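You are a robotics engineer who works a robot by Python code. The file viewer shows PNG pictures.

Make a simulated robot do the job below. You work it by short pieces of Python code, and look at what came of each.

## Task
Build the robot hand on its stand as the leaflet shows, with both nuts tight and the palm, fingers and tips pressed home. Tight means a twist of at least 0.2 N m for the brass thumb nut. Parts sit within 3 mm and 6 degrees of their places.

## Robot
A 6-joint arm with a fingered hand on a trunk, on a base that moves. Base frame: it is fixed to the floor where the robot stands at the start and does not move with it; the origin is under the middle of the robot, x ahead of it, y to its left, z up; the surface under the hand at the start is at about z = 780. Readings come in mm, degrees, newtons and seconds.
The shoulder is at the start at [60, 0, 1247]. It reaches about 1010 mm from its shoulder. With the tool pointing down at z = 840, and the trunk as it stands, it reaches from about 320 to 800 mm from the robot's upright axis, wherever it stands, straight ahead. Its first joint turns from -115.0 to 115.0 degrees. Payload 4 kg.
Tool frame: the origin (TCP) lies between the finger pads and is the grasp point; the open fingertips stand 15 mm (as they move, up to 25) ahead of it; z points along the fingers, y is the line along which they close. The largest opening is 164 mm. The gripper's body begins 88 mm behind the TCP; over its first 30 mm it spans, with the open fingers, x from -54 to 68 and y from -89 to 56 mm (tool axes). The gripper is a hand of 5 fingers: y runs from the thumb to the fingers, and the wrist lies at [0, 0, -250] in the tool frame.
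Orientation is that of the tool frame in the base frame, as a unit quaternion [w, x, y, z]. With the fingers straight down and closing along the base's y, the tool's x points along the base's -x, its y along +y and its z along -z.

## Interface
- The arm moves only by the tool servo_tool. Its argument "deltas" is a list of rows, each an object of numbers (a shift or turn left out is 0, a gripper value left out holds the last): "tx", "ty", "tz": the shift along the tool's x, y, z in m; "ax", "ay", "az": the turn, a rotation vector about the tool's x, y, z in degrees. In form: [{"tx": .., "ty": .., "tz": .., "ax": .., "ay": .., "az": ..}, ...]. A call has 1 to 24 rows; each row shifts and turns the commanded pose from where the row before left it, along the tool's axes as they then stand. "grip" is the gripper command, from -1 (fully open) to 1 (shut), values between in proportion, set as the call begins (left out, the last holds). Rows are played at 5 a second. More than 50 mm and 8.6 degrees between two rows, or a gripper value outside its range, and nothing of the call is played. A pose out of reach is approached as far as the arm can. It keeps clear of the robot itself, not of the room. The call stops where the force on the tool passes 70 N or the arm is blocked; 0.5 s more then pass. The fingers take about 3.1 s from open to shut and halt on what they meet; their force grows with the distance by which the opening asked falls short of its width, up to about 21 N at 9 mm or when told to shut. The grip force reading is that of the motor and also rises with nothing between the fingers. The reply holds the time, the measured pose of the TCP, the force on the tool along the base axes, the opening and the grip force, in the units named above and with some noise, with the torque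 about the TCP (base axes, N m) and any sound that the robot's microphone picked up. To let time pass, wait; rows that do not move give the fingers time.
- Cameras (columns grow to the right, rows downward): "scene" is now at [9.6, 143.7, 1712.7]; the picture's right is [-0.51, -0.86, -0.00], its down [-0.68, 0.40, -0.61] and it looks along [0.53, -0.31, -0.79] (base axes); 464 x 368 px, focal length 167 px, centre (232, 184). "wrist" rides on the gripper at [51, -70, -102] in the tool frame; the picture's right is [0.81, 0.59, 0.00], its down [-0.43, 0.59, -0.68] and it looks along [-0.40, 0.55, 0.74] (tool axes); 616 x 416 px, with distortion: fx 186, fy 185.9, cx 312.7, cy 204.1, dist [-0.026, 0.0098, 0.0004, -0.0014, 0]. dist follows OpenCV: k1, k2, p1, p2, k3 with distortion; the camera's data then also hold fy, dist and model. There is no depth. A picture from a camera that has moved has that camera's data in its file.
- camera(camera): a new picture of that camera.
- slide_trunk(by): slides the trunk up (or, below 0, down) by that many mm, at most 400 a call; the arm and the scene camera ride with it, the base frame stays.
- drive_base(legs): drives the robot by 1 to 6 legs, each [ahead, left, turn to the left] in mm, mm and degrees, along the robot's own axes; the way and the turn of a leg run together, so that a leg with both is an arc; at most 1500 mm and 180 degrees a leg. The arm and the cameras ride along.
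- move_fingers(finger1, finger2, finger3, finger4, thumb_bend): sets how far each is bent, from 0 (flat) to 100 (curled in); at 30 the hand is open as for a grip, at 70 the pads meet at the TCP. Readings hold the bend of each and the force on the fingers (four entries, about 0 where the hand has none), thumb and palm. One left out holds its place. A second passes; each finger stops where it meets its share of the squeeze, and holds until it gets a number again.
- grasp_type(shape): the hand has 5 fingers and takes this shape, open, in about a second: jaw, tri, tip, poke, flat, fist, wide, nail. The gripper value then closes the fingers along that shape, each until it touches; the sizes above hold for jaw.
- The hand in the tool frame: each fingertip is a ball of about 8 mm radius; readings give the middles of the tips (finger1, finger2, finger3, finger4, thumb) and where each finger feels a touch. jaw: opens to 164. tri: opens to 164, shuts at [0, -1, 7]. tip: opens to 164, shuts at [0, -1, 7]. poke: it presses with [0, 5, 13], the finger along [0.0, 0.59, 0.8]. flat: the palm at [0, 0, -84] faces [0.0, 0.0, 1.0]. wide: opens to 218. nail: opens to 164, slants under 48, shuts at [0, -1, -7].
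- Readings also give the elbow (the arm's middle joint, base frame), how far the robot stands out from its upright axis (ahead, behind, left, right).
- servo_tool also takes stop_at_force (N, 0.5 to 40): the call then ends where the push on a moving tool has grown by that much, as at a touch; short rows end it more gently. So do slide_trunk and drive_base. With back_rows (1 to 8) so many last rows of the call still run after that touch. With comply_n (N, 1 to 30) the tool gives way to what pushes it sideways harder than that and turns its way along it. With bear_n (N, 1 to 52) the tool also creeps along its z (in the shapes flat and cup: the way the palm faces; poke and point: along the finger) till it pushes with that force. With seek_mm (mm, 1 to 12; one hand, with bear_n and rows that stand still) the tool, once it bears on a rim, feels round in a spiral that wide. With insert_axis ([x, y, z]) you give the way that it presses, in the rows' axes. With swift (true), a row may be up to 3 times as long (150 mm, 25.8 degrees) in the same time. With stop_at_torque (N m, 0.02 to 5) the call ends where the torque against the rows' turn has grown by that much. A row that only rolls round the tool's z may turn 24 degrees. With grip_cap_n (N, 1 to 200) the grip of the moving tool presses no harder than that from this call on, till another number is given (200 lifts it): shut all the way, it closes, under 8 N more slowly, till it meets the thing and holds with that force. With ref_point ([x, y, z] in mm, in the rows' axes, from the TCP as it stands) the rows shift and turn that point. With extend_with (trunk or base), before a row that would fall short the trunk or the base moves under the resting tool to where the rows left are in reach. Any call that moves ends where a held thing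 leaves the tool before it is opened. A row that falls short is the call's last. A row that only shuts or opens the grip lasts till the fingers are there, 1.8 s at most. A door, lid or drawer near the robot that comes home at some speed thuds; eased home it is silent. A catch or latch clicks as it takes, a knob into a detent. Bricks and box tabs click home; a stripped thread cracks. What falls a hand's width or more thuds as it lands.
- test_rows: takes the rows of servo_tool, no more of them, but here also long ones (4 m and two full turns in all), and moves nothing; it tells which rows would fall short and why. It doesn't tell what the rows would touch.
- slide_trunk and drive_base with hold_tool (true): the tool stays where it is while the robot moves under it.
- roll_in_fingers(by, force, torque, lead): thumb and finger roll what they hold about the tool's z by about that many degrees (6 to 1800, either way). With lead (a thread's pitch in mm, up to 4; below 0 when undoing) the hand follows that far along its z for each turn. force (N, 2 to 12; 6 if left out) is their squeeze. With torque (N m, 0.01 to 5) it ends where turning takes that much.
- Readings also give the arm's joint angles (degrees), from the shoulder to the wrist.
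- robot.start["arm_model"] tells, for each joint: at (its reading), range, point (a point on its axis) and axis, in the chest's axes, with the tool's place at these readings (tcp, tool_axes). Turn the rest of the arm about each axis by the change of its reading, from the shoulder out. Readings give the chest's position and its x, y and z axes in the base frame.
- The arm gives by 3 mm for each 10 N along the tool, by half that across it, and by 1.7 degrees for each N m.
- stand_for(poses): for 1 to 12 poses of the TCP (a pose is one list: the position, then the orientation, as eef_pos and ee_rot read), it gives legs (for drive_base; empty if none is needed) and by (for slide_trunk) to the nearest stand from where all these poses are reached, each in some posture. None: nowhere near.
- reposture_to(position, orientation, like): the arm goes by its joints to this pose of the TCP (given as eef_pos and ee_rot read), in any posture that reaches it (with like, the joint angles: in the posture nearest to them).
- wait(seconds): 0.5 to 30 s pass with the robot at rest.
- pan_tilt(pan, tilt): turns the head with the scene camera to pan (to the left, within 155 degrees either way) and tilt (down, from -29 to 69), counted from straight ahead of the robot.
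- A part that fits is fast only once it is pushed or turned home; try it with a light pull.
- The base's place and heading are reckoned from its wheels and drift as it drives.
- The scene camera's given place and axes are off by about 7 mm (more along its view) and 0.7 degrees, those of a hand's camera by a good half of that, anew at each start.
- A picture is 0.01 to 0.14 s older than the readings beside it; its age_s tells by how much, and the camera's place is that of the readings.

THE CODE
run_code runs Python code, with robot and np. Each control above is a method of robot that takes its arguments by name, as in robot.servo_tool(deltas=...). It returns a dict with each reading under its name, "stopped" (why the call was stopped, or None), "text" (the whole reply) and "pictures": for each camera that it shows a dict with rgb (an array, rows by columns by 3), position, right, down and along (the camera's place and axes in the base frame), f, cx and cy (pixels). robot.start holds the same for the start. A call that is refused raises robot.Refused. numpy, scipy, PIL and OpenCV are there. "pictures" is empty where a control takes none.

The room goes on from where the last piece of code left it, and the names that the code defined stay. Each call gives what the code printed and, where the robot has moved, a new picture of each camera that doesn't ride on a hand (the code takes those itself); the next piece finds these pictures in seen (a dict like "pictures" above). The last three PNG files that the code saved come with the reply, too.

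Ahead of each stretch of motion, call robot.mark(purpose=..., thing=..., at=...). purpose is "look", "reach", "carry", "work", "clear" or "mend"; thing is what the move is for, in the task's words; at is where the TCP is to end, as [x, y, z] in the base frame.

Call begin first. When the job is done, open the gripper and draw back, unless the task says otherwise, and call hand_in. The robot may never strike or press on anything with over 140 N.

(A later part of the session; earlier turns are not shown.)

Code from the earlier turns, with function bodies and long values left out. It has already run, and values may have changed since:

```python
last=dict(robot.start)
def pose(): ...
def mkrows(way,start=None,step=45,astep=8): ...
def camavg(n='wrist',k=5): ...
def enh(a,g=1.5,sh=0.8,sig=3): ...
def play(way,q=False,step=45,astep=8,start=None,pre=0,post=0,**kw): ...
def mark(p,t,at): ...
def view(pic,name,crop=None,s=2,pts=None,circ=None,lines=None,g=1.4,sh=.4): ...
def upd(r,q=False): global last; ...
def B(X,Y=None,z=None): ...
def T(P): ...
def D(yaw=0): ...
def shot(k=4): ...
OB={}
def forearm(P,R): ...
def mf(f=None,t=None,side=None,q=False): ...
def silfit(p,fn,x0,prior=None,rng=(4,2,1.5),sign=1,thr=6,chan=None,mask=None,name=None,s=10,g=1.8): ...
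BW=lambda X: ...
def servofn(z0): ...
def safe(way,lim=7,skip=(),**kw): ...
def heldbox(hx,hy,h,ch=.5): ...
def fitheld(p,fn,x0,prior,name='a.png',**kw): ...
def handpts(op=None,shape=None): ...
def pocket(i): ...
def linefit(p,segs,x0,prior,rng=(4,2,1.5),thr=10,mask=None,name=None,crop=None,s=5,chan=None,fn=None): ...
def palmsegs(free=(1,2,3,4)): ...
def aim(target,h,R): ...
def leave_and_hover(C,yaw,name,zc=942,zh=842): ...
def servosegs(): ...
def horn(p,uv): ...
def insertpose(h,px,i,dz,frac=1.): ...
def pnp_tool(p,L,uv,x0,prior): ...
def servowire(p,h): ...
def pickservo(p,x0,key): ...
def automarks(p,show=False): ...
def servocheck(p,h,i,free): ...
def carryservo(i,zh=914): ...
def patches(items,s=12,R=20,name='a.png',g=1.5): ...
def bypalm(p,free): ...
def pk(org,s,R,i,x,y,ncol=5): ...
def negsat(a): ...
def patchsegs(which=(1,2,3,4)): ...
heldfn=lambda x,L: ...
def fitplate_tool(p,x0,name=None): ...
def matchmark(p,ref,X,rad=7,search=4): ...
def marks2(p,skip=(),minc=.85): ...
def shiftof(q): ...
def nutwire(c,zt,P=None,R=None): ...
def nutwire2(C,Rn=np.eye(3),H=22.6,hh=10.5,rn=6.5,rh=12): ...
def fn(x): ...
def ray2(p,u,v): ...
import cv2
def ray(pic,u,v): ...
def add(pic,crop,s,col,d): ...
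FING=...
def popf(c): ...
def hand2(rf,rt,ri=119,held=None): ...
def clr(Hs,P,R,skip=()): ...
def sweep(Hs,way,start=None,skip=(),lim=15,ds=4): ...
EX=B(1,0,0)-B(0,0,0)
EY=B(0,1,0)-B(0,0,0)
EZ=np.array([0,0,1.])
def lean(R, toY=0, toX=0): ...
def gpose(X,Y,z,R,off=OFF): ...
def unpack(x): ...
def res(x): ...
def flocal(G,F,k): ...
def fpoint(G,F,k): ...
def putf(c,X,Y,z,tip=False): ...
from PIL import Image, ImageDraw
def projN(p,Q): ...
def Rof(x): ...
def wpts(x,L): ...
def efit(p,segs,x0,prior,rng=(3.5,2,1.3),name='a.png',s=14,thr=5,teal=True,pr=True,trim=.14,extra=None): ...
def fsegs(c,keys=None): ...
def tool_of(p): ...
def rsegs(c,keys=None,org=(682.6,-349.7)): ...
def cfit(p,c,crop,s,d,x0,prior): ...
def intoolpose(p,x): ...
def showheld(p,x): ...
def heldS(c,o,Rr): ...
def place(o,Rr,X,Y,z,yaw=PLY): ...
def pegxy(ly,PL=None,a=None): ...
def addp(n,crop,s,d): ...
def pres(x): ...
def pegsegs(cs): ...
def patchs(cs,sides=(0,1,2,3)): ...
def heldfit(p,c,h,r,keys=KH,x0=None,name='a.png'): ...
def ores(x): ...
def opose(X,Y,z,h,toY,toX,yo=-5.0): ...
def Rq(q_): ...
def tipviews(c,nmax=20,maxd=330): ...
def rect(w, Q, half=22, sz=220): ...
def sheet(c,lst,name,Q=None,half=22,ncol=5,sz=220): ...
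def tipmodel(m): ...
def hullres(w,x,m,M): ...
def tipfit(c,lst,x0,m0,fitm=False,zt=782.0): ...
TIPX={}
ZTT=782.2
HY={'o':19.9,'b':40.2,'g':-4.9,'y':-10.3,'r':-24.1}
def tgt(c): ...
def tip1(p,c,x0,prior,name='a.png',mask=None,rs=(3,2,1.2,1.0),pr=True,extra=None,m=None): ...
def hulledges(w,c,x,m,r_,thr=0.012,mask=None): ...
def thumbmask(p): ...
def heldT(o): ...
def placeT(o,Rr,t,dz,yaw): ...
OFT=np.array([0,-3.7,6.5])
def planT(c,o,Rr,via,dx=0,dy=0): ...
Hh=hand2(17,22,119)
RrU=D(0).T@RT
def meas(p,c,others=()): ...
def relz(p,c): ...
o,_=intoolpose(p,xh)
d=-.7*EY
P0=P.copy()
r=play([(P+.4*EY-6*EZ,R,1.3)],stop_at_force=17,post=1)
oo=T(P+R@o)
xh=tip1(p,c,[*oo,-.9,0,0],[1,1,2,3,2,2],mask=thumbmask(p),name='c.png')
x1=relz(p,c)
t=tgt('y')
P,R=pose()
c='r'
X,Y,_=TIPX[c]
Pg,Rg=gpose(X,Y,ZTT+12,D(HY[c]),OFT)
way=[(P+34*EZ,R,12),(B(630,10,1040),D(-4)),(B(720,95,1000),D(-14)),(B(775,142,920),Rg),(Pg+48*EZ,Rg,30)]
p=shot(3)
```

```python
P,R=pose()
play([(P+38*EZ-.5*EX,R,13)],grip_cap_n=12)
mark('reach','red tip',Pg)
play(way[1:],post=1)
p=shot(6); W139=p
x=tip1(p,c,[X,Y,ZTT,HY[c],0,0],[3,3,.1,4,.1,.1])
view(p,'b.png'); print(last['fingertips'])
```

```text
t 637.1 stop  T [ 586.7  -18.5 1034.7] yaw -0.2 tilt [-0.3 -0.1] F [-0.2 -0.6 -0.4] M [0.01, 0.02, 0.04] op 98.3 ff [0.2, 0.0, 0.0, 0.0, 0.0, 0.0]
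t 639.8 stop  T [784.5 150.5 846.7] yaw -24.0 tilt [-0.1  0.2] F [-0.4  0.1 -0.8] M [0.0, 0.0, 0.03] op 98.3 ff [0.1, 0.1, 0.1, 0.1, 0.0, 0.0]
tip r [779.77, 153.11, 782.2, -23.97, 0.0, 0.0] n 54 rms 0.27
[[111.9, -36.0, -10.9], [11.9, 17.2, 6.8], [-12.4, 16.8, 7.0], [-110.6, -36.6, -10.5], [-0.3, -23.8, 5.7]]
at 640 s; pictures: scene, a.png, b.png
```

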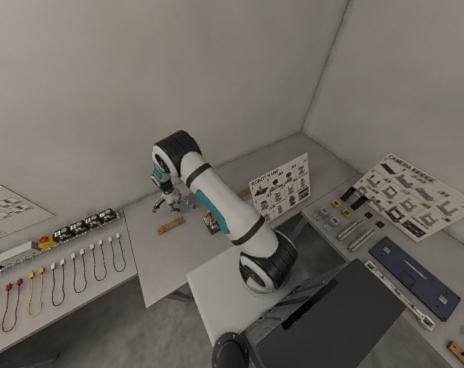

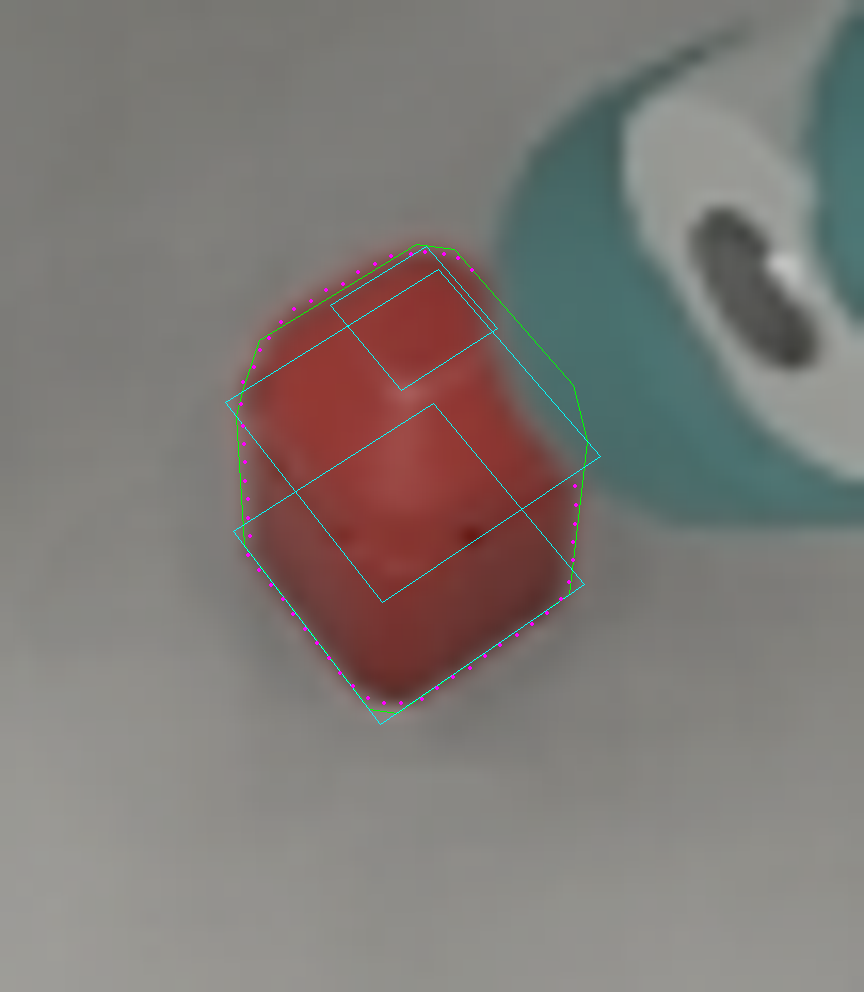

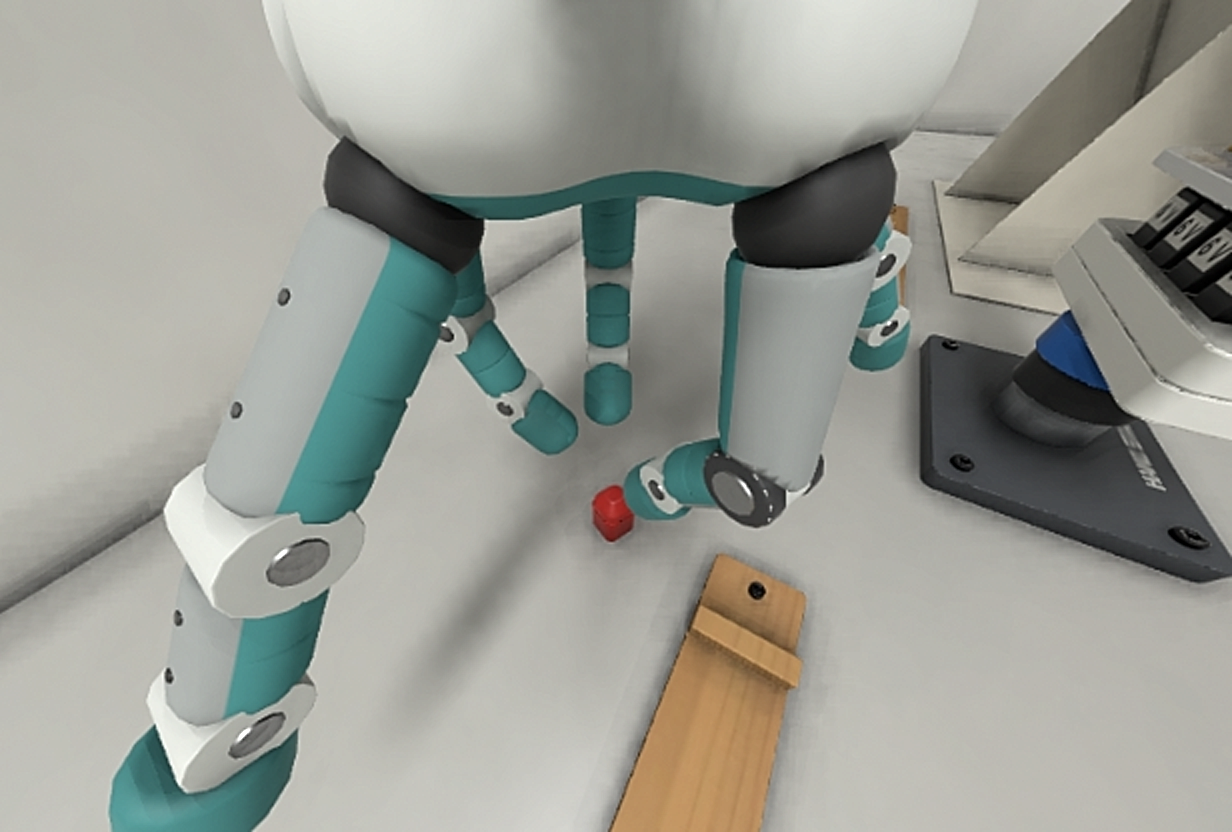

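```python
Pg,Rg=gpose(x[0],x[1],ZTT+12.3,D(x[3]),OFT); print(T(Pg))
r=play([(Pg+24*EZ,Rg,12),(Pg,Rg,6)],stop_at_force=3,post=1)
p=shot(6); W140=p
x=tip1(p,c,[x[0],x[1],ZTT,x[3],0,0],[3,3,.3,4,.1,.1],mask=thumbmask(p))
o,_=showheld(p,x); view(p,'b.png',crop=(500,380,760,580),s=6)
```

```text
[783.1 151.6 801. ]
t 642.3 stop  T [782.5 151.8 801.8] yaw -24.0 tilt [ 0.2 -0.2] F [ 0.5  0.2 -0.4] M [0.01, 0.0, -0.01] op 98.3 ff [0.0, 0.0, 0.1, 0.0, 0.1, 0.1]
tip r [779.49, 152.39, 782.27, -24.87, 0.03, -0.0] n 72 rms 0.36
held: origin in tool [-0.6 -3.1 19.5] yaw,pitch(+back),roll [-0.8  0.3  0.1]
at 642 s; pictures: scene, a.png, b.png
```

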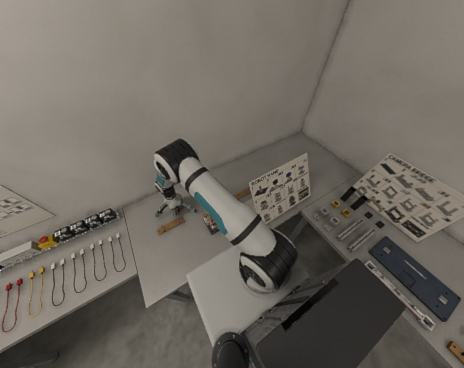

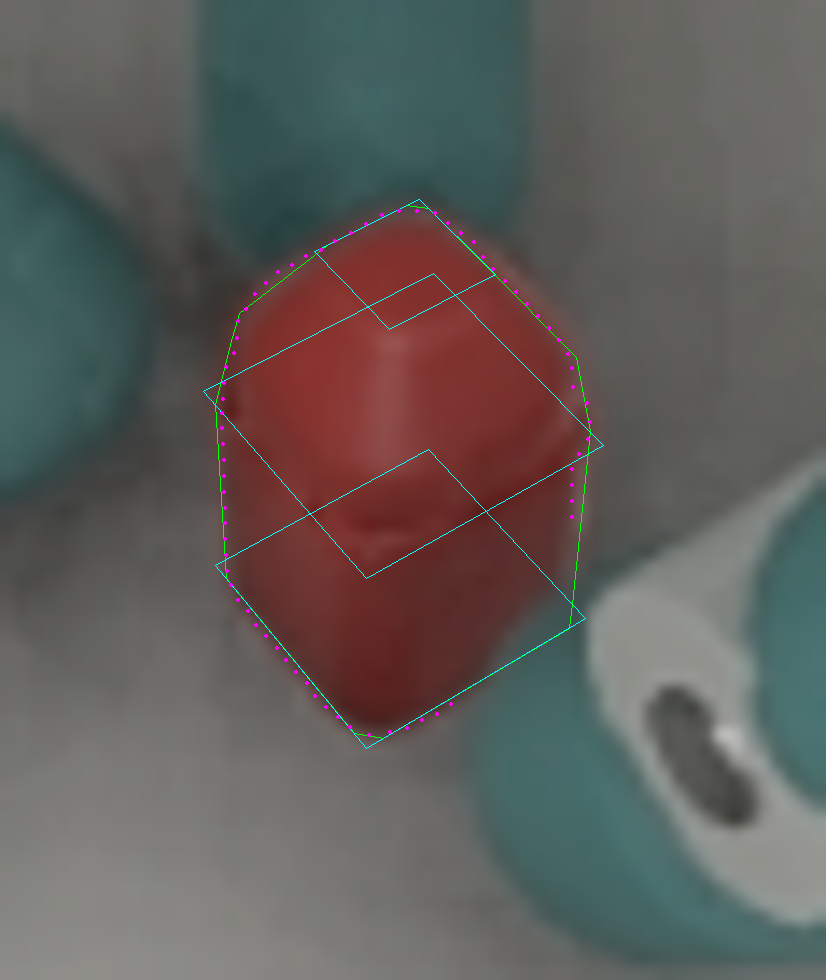

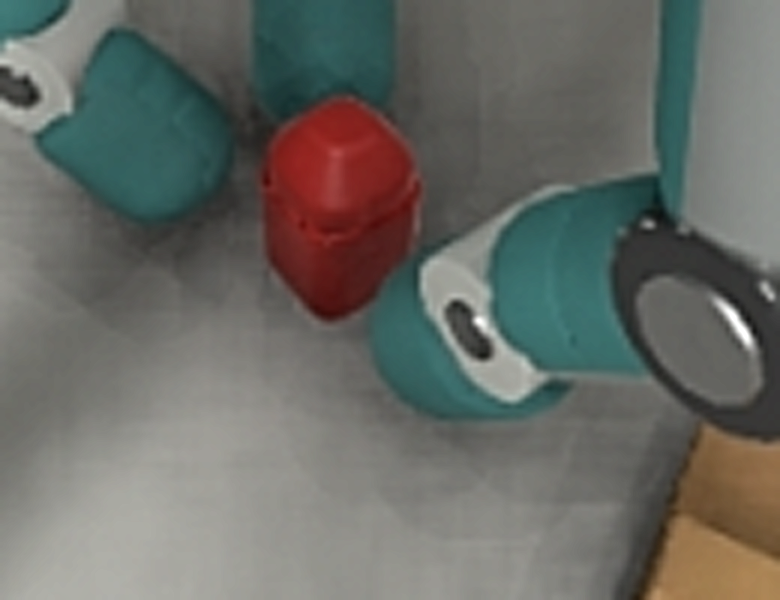

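```python
r=upd(robot.servo_tool(deltas=[{'tx':0.}]*5,grip=1,grip_cap_n=12)); print(last['fingertips'],last.get('touch'))
p=shot(6); W141=p
x=tip1(p,c,[x[0],x[1],ZTT,x[3],0,0],[3,3,.5,4,1,1],mask=thumbmask(p))
o,Rr=showheld(p,x); OB.pop('T'+c,None)
way,Ph,Rh=planT(c,o,RrU,[(772,142,900,-20),(715,95,995,-10),(645,35,1043,-1)],0,0)
print(len(mkrows(way)))
print(sweep(hand2(12.5,17.5,110,heldT(o)),way,lim=30))
print(sweep(hand2(12.5,17.5,94,heldT(o)),[(Ph-15.5*EZ,Rh)],start=(Ph,Rh),lim=15,skip=('Fr',)))
```

```text
t 643.8 stop  T [782.4 151.8 801.8] yaw -24.0 tilt [ 0.2 -0.2] F [-0.2  0.2 -0.6] M [-0.01, -0.02, 0.0] op 15.4 ff [0.1, 6.1, 6.7, 0.1, 11.2, 0.0]
[[105.3, -33.5, -3.8], [7.0, 11.5, 6.1], [-7.0, 11.3, 5.7], [-103.6, -34.3, -3.2], [-0.4, -17.5, 6.5]] [None, [6.3, 6.2, 6.0], [-6.0, 6.0, 6.4], None, [0.2, -11.6, 5.6]]
tip r [778.76, 153.41, 782.26, -26.68, 1.08, -0.46] n 58 rms 0.2
held: origin in tool [ 0.1 -4.1 19.5] yaw,pitch(+back),roll [-2.7  0.3  1.3]
[ 587.3    6.4 1003.3] {'Fy/f3': 2.8, 'Fr/held': 3.5, 'Fy/held': 7.8, 'Fy/th': 9.2, 'Fr/th': 12.3, 'Fr/f3': 12.8, 'Fr/f2': 12.9, 'Fb/f4': 15.0, 'Fy/f2': 16.6}
[(319, 0.0), (332, 0.0), (322, 0.0), (288, 0.0), (263, 0.0), (244, 0.0), (234, 0.0)]
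18
{'Fy/f3': 2.8, 'Fr/held': 3.5, 'Fy/held': 7.8, 'Fy/th': 9.2, 'Fr/th': 12.3, 'Fr/f3': 12.8, 'Fr/f2': 12.9, 'Fy/f2': 16.6, 'Fg/f3': 24.5, 'rest/th': 26.1}
{'Fy/f3': 1.7, 'Fy/held': 7.2, 'Fy/th': 9.1, 'Fb/f4': 9.3}
at 644 s; pictures: scene, a.png
```

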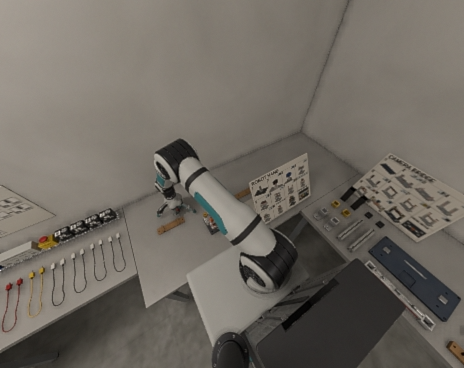

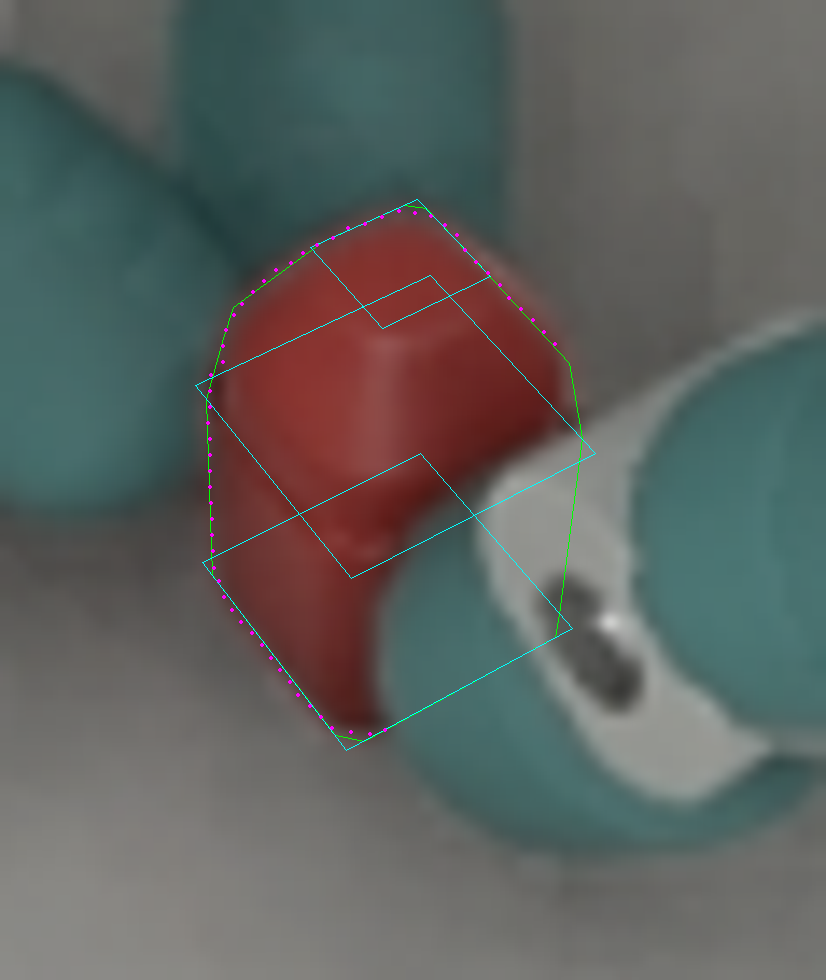

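```python
Ph,Rh=placeT(o,RrU,tgt(c)+[0,.7,0],15.0,.3); P,R=pose()
way=[(P+30*EZ,R,15),(B(772,142,900),D(-20)),(B(715,95,995),D(-10)),(B(640,40,1030),Rh),(Ph+26*EZ+10*EX+7*EY,Rh,30),(Ph+10*EZ+1.5*EX+1.5*EY,Rh,12),(Ph,Rh,6)]
print(sweep(hand2(12.5,17.5,94,heldT(o)),way,lim=22),sweep(hand2(12.5,17.5,110,heldT(o)),way,lim=22),len(mkrows(way)))
mark('carry','red tip',Ph-15*EZ)
s_=sweep(hand2(12.5,17.5,94,heldT(o)),way,lim=22); assert min(s_.values())>2
play(way,post=1)
p=shot(6); W142=p
xh=meas(p,'r',[('r',['w0-+ w0--','w0++ w1++','w0-+ w1-+','k0-+ k0--','b0-+ b0--','w1-+ w1++','b0++ b0-+'])])
showheld(p,xh)
view(p,'a.png',crop=(500,380,760,580),s=8); print(last['fingertips'])
```

```text
{'Fr/held': 3.0, 'Fy/f3': 3.7, 'Fy/held': 8.5, 'Fy/th': 9.9, 'Fr/th': 11.9, 'Fr/f3': 12.3, 'Fr/f2': 12.6, 'Fb/f4': 13.3, 'Fy/f2': 17.5, 'Fg/f4': 17.6} {'Fr/held': 3.0, 'Fy/f3': 3.7, 'Fy/held': 8.5, 'Fy/th': 9.9, 'Fr/th': 11.9, 'Fr/f3': 12.3, 'Fr/f2': 12.6, 'Fy/f2': 17.5} 16
t 647.7 stop  T [ 586.5    5.5 1004.2] yaw 0.5 tilt [0. 0.] F [0.9 1.2 0.2] M [0.01, 0.03, 0.0] op 15.1 ff [0.1, 6.7, 7.2, 0.0, 13.1, 0.1]
fit [589.63, -31.52, 908.58, -1.09, 0.01, -0.0] n 83 rms 0.33
by plate [582.2   6.2 968.3]
fit [590.29, 6.75, 908.6, -0.49, 0.65, 0.05] n 49 rms 0.3
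r top [582.3   6.1 968.3] nominal [583.2   6.5 968.3]
tip r [582.28, 5.52, 984.74, -0.53, 2.93, -0.32] n 57 rms 0.43
by o [582.5   5.5 984.7]
held: origin in tool [ 0.1 -4.2 19.5] yaw,pitch(+back),roll [-1.  -0.3  2.9]
[[88.6, -28.5, 5.0], [6.7, 10.6, 6.0], [-8.3, 10.2, 6.6], [-89.1, -29.7, 5.1], [0.3, -18.1, 5.3]]
at 648 s; pictures: scene, fr.png, c.png, a.png
```

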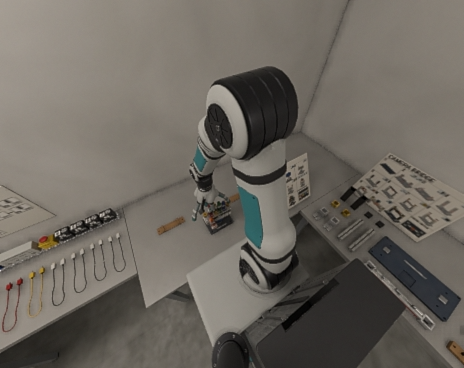

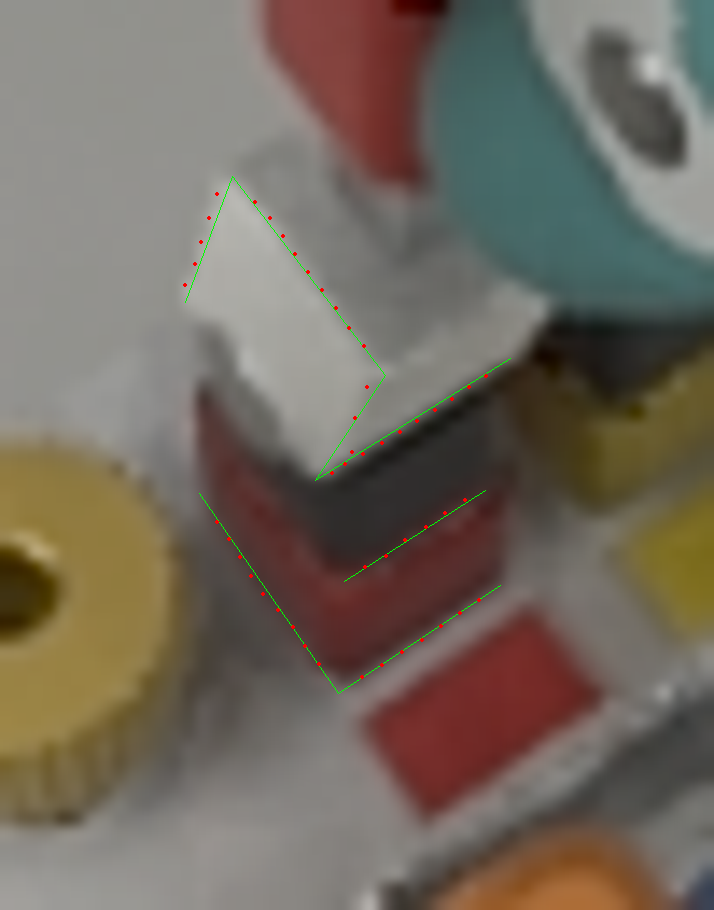

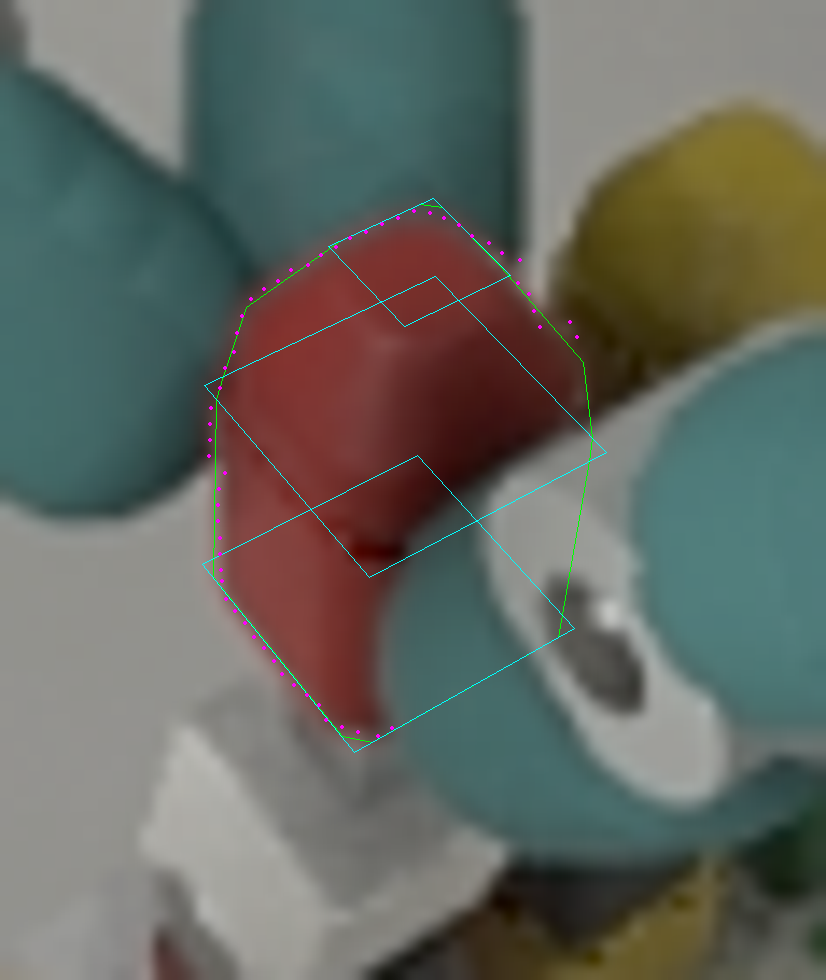

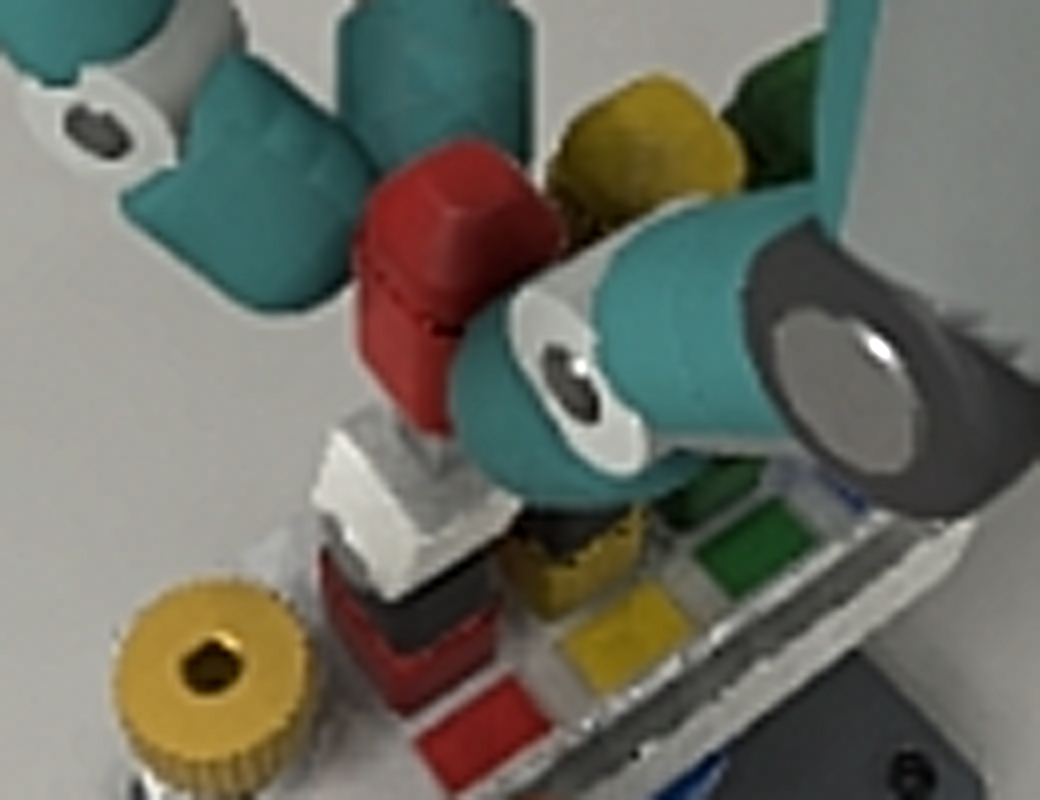

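```python
P,R=pose(); P0=P.copy(); d=-.4*EX+.6*EY
mark('work','red tip',P+d-16*EZ)
r=play([(P+d-3*EZ,R,3.3),(P+d-17*EZ,R,2)],stop_at_force=5,post=1)
print(T(pose()[0])-T(P0))
p=shot(6); W143=p
xh=meas(p,'r',[('r',['w0-+ w0--','w0++ w1++','w0-+ w1-+','k0-+ k0--','b0-+ b0--','w1-+ w1++','b0++ b0-+'])])
view(p,'a.png',crop=(500,380,760,580),s=8); print(last['fingertips'])
```

```text
t 649.5 stop stopped in row 7: the force on the tool changed by as much as was aske T [586.5   7.  994.3] yaw 0.5 tilt [-0.1 -0.1] F [-0.6 -0.2 -0.4] M [-0.0, 0.01, 0.04] op 14.8 ff [0.0, 5.9, 6.9, 0.1, 13.3, 0.0]
[-0.   1.5 -9.9]
fit [589.38, -31.09, 908.53, -0.87, 0.01, -0.0] n 83 rms 0.35
by plate [582.    6.7 968.3]
fit [589.78, 6.91, 908.6, -0.88, 0.39, 0.08] n 50 rms 0.23
r top [581.9   6.6 968.3] nominal [583.2   6.5 968.3]
tip r [581.85, 6.97, 974.83, -0.69, 2.47, 0.08] n 56 rms 0.4
by o [582.4   7.  974.8]
[[88.6, -28.5, 5.0], [6.7, 10.6, 6.0], [-7.7, 10.6, 6.5], [-89.1, -29.7, 5.1], [0.1, -17.9, 6.9]]
at 649 s; pictures: scene, fr.png, c.png, a.png
```

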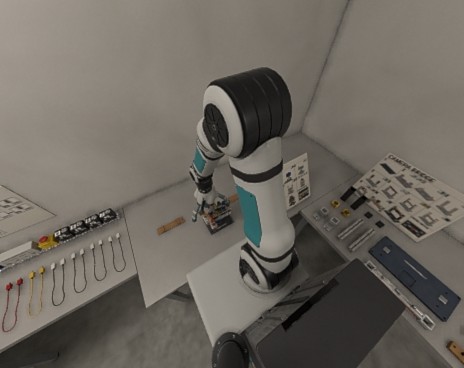

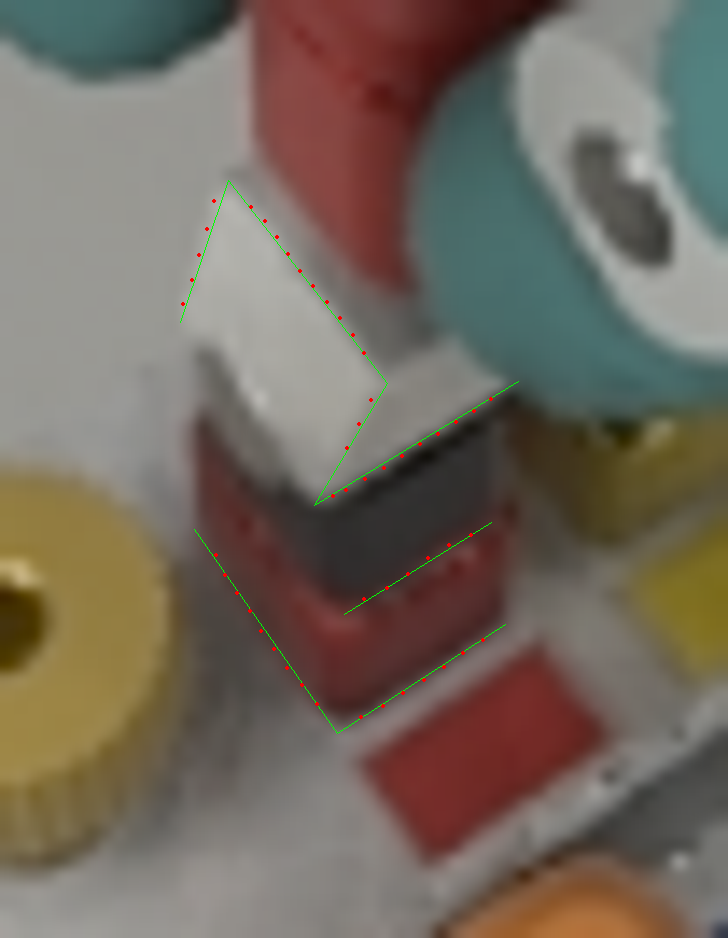

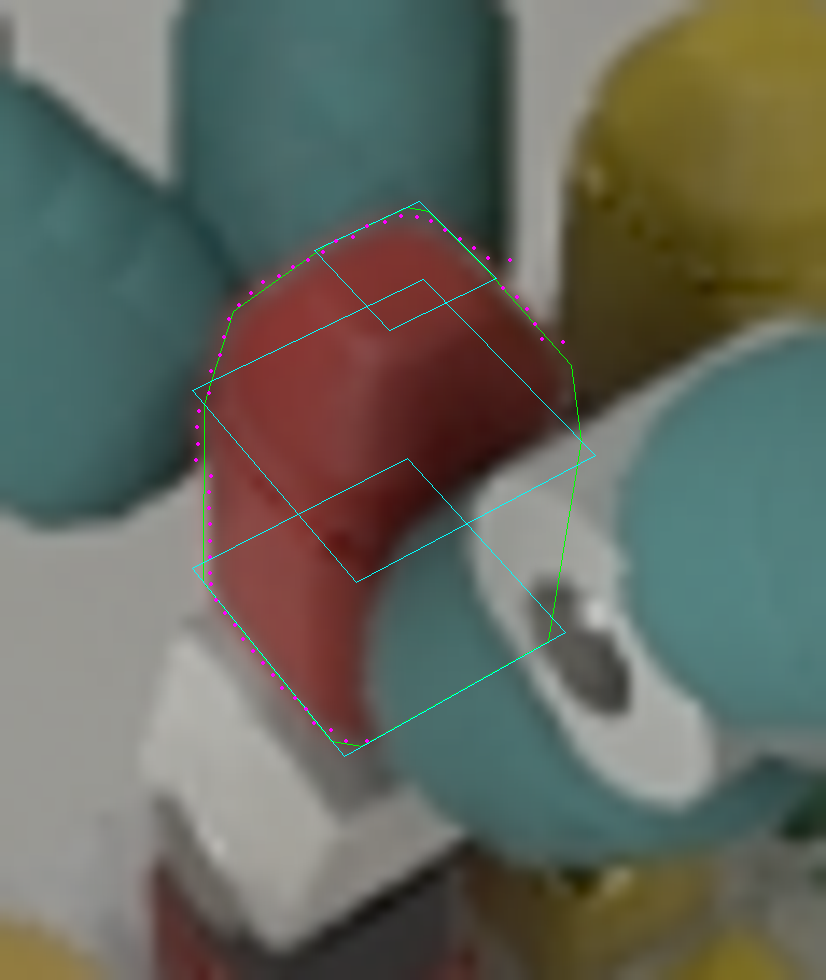

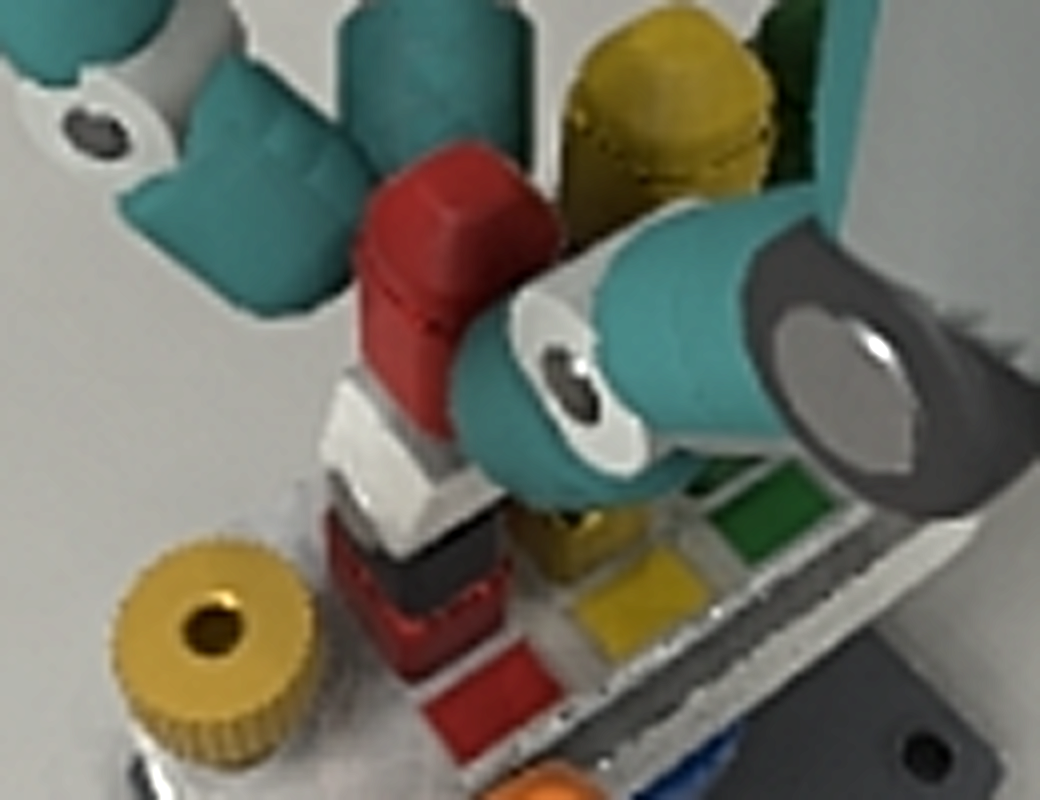

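```python
P,R=pose(); P0=P.copy(); d=-.2*EX
r=play([(P+d-14*EZ,R,1.56)],pre=2,stop_at_force=19,grip=1,grip_cap_n=20,post=1)
print([l for l in r['text'].split('\n') if 'heard' in l or 'stopped' in l or 'fingertips' in l or 'touch' in l]); print(T(pose()[0])-T(P0))
p=shot(6); W144=p; view(p,'a.png',crop=(500,380,760,580),s=8)
P,R=pose(); oo=T(P+R@o); print(oo)
xh=tip1(p,c,[*oo,-.9,0,0],[1,1,2,3,2,2],mask=thumbmask(p),name=None); x1=relz(p,c); print('height',xh[2]-x1[2],oo[2]-x1[2],FING[c]['ht'])
view(p,'b.png',crop=(560,420,660,520),s=20)
```

```text
t 652.4 stop stopped in row 12: the force on the tool changed by as much as was ask T [587.4   8.  988.6] yaw 0.4 tilt [-0.2 -0.1] F [-3.4  0.3  4.7] M [-0.0, 0.08, -0.02] op 16.2 ff [0.0, 12.0, 13.2, 0.0, 23.6, 0.1]
  >> ['heard: snap']
['fingertips: [[88.6, -28.5, 5.0], [5.7, 10.0, 4.9], [-6.2, 8.9, 6.0], [-89.1, -29.7, 5.1], [-0.1, -17.0, 5.8]]', 'touch: [-, [4.3, 5.9, 4.9], [-5.3, 4.7, 5.7], -, [-0.1, -13.0, 5.1]]', 'heard: snap', "stopped in row 12: the force on the tool changed by as much as was asked; the commanded pose now lies on the row's line, as far along as the tool got"]
[ 0.9  1.  -5.7]
[583.2   8.  969.1]
tip r [583.15, 8.2, 969.95, -0.77, 2.89, -0.14] n 56 rms 0.37
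fit [589.12, -29.31, 911.82, -1.01, -0.0, -0.0] n 82 rms 0.4
height 58.131686706501796 57.281604917264644 59.69265978635182
at 652 s; pictures: scene, a.png, b.png
```

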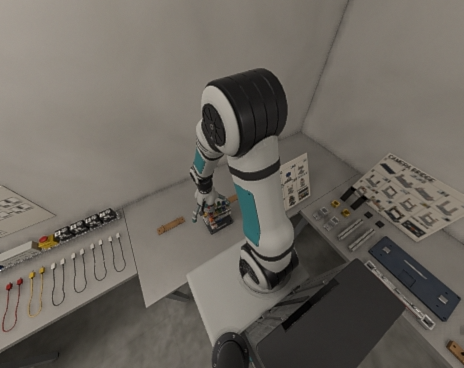

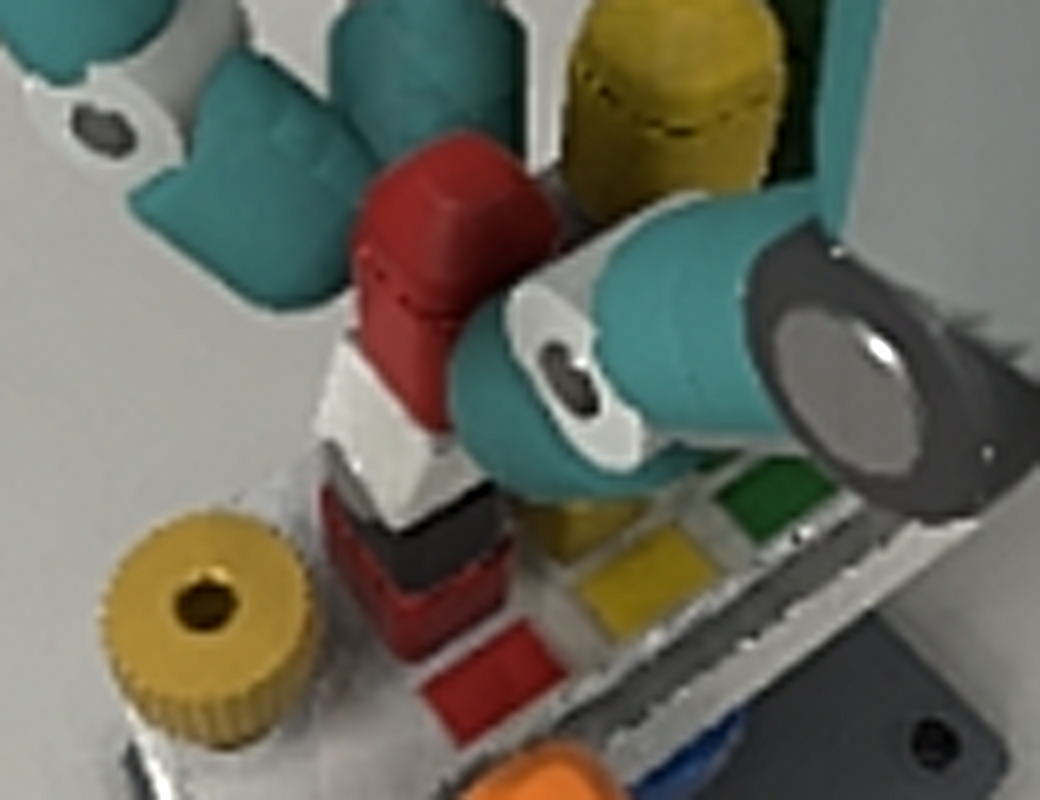

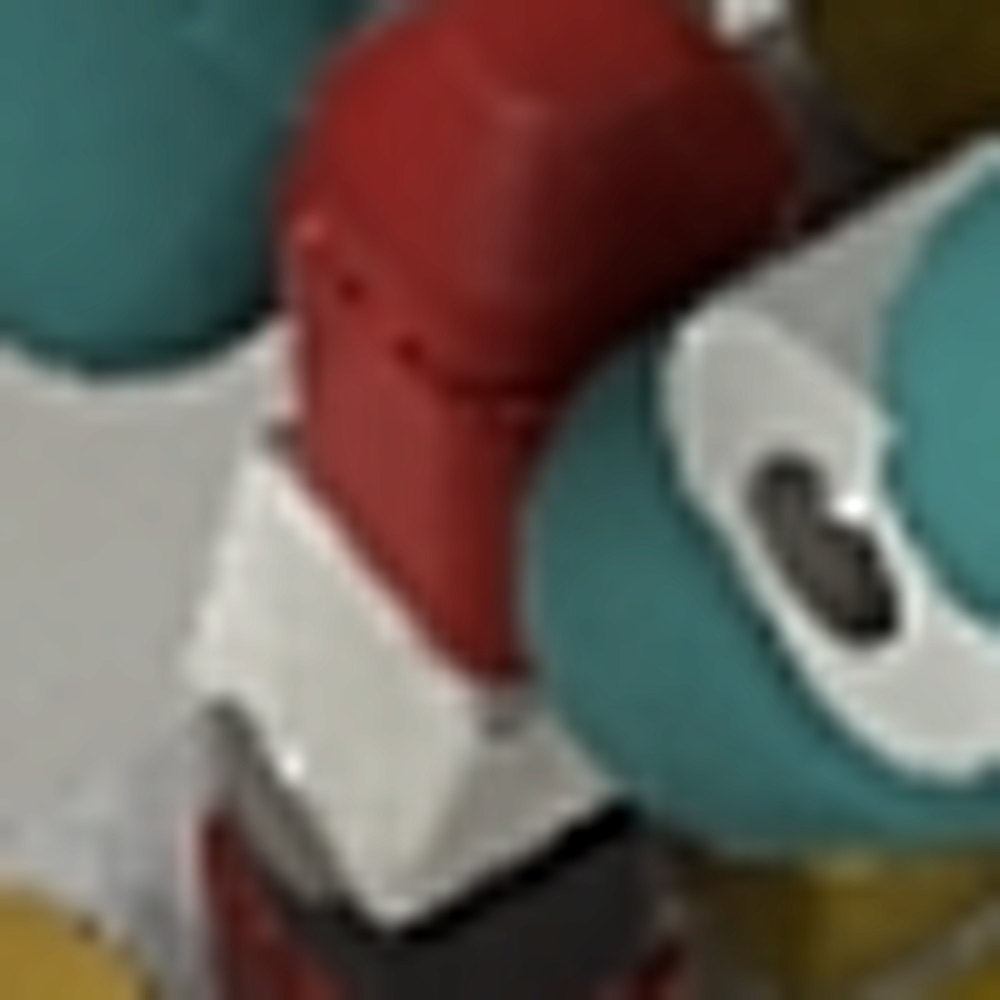

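```python
P,R=pose()
t=tgt('r'); OB['Frp']=(t[0],t[1],t[2],t[2]+29,7.8,7.8,0)
mark('clear','red tip',B(490,140,1050))
mf(64.9,62.0,side=0)
P,R=pose()
way1=[(P+30*EZ+.5*EY,R,12),(P+58*EZ+3*EY,R,20)]
way2=[(B(555,70,1062),R),(B(490,140,1050),D(0))]
print(sweep(hand2(19,23,119),way1,lim=25)); print(sweep(hand2(90,90,119),way2,start=way1[-1][:2],lim=60),sweep(hand2(50,50,119),way2,start=way1[-1][:2],lim=60))
print(robot.test_rows(deltas=mkrows(way1+way2))['text'],[forearm(*w[:2]) for w in way2])
p=shot(3); view(p,'a.png',crop=(500,380,760,580),s=6)
```

```text
t 653.5 stop  T [589.6   7.9 985.4] yaw 0.3 tilt [ 0.  -0.2] F [-0.4  0.2  0.8] M [-0.0, 0.01, 0.02] op 98.0 ff [0.0, 0.0, 0.0, 0.0, 0.0, 0.0]
   bend [4.0, 64.0, 64.0, 8.0, 62.0] tips [[11.0, 16.7, 6.4], [-12.0, 16.1, 6.3], [-0.7, -23.7, 7.2]] touch []
{'Fr/th': 0.1, 'Fy/f3': 5.0, 'Fr/f3': 5.4, 'Fr/f2': 6.0, 'Fy/th': 10.8, 'Fo/th': 22.5, 'Fy/f2': 22.8, 'Fg/f3': 25.0}
{'Fr/f3': 53.4, 'Fy/f3': 56.3} {'Fy/f3': 38.4, 'Fy/th': 42.3, 'Fr/th': 44.7, 'Fr/f3': 45.0, 'Fg/f3': 48.2, 'Fr/f2': 52.7, 'Fg/th': 59.9}
every row is in reach
fingertips at the last pose, as now bent (base frame): [[516.0, 35.0, 1062.0], [522.0, -78.0, 1046.0], [511.0, -99.0, 1046.0], [422.0, -167.0, 1061.0], [480.0, -71.0, 1045.0]] [(322, [-15.0, 2.0, 0.0, 138.0, -0.0, 40.0, 15.0], 0.0), (377, [-31.0, -1.0, 0.0, 144.0, 0.0, 37.0, 31.0], 0.0)]
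at 654 s; pictures: scene, a.png
```

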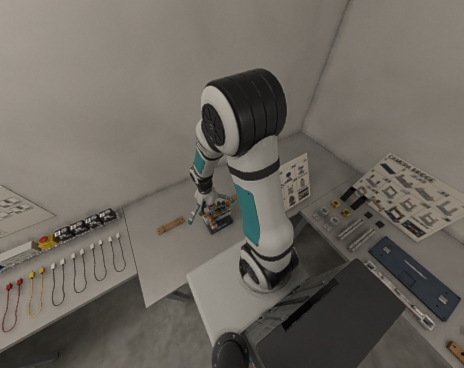

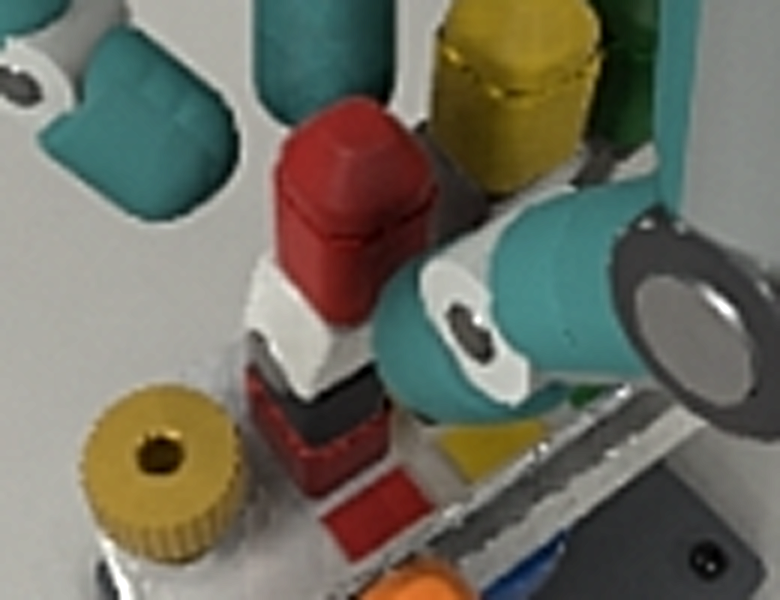

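```python
P,R=pose()
mark('clear','robot hand',B(500,150,1045))
play([(P+12*EZ-2*EX,R,12),(P+32*EZ-2*EX,R,20),(P+58*EZ+3*EY-3*EX,R,26)])
play([(B(555,70,1060),R,25),(B(500,150,1045),R,20)],grip=-1,grip_cap_n=200,post=6)
p=shot(8); W145=p; view(p,'a.png'); print(last['fingertips'],last['opening'])
```

```text
t 655.0 stop  T [ 585.1    8.9 1045.8] yaw 0.3 tilt [ 0.  -0.2] F [ 0.2 -0.6  0. ] M [-0.01, 0.02, -0.01] op 98.1 ff [0.0, 0.1, 0.0, 0.0, 0.1, 0.1]
t 657.9 stop  T [ 500.   151.  1045.2] yaw 0.3 tilt [ 0.  -0.2] F [-0.6  0.3 -0.4] M [-0.01, 0.03, 0.02] op 163.6 ff [0.0, 0.0, 0.1, 0.0, 0.1, 0.0]
[[111.7, -36.5, -9.6], [52.6, 72.4, 5.9], [-52.8, 72.8, 6.7], [-112.2, -36.6, -10.1], [0.3, -90.0, 7.3]] 163.6
at 658 s; pictures: scene, a.png
```

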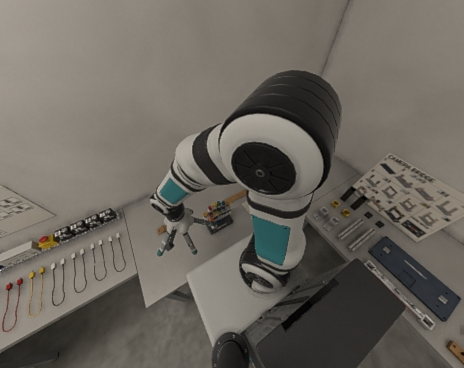

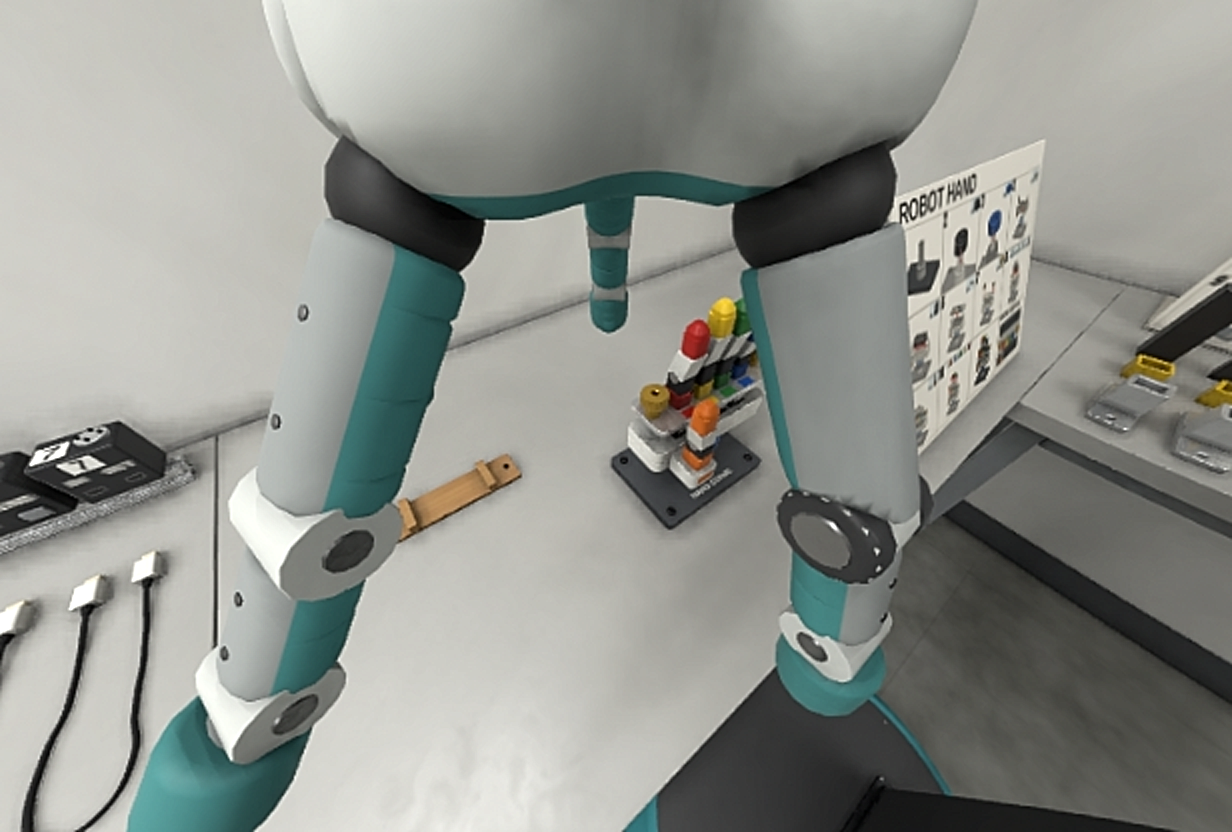

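```python
L=[]
for cc in 'obgyr':
    t=tgt(cc); L.append(np.array([B(t[0],t[1],t[2]),B(t[0],t[1],t[2]+28)]))
view(p,'a.png',crop=(590,270,810,540),s=8)
view(p,'c.png',crop=(590,270,810,540),s=8,lines=L)
q=camavg('scene',10)
a=np.array(q['rgb']); a=np.uint8(np.clip(a,0,255))[175:250,180:270]
Image.fromarray(enh(cv2.resize(a,None,fx=11,fy=11,interpolation=cv2.INTER_CUBIC),1.4,.4,8)).save('b.png')
```

```text
at 658 s; pictures: a.png, c.png, b.png
```

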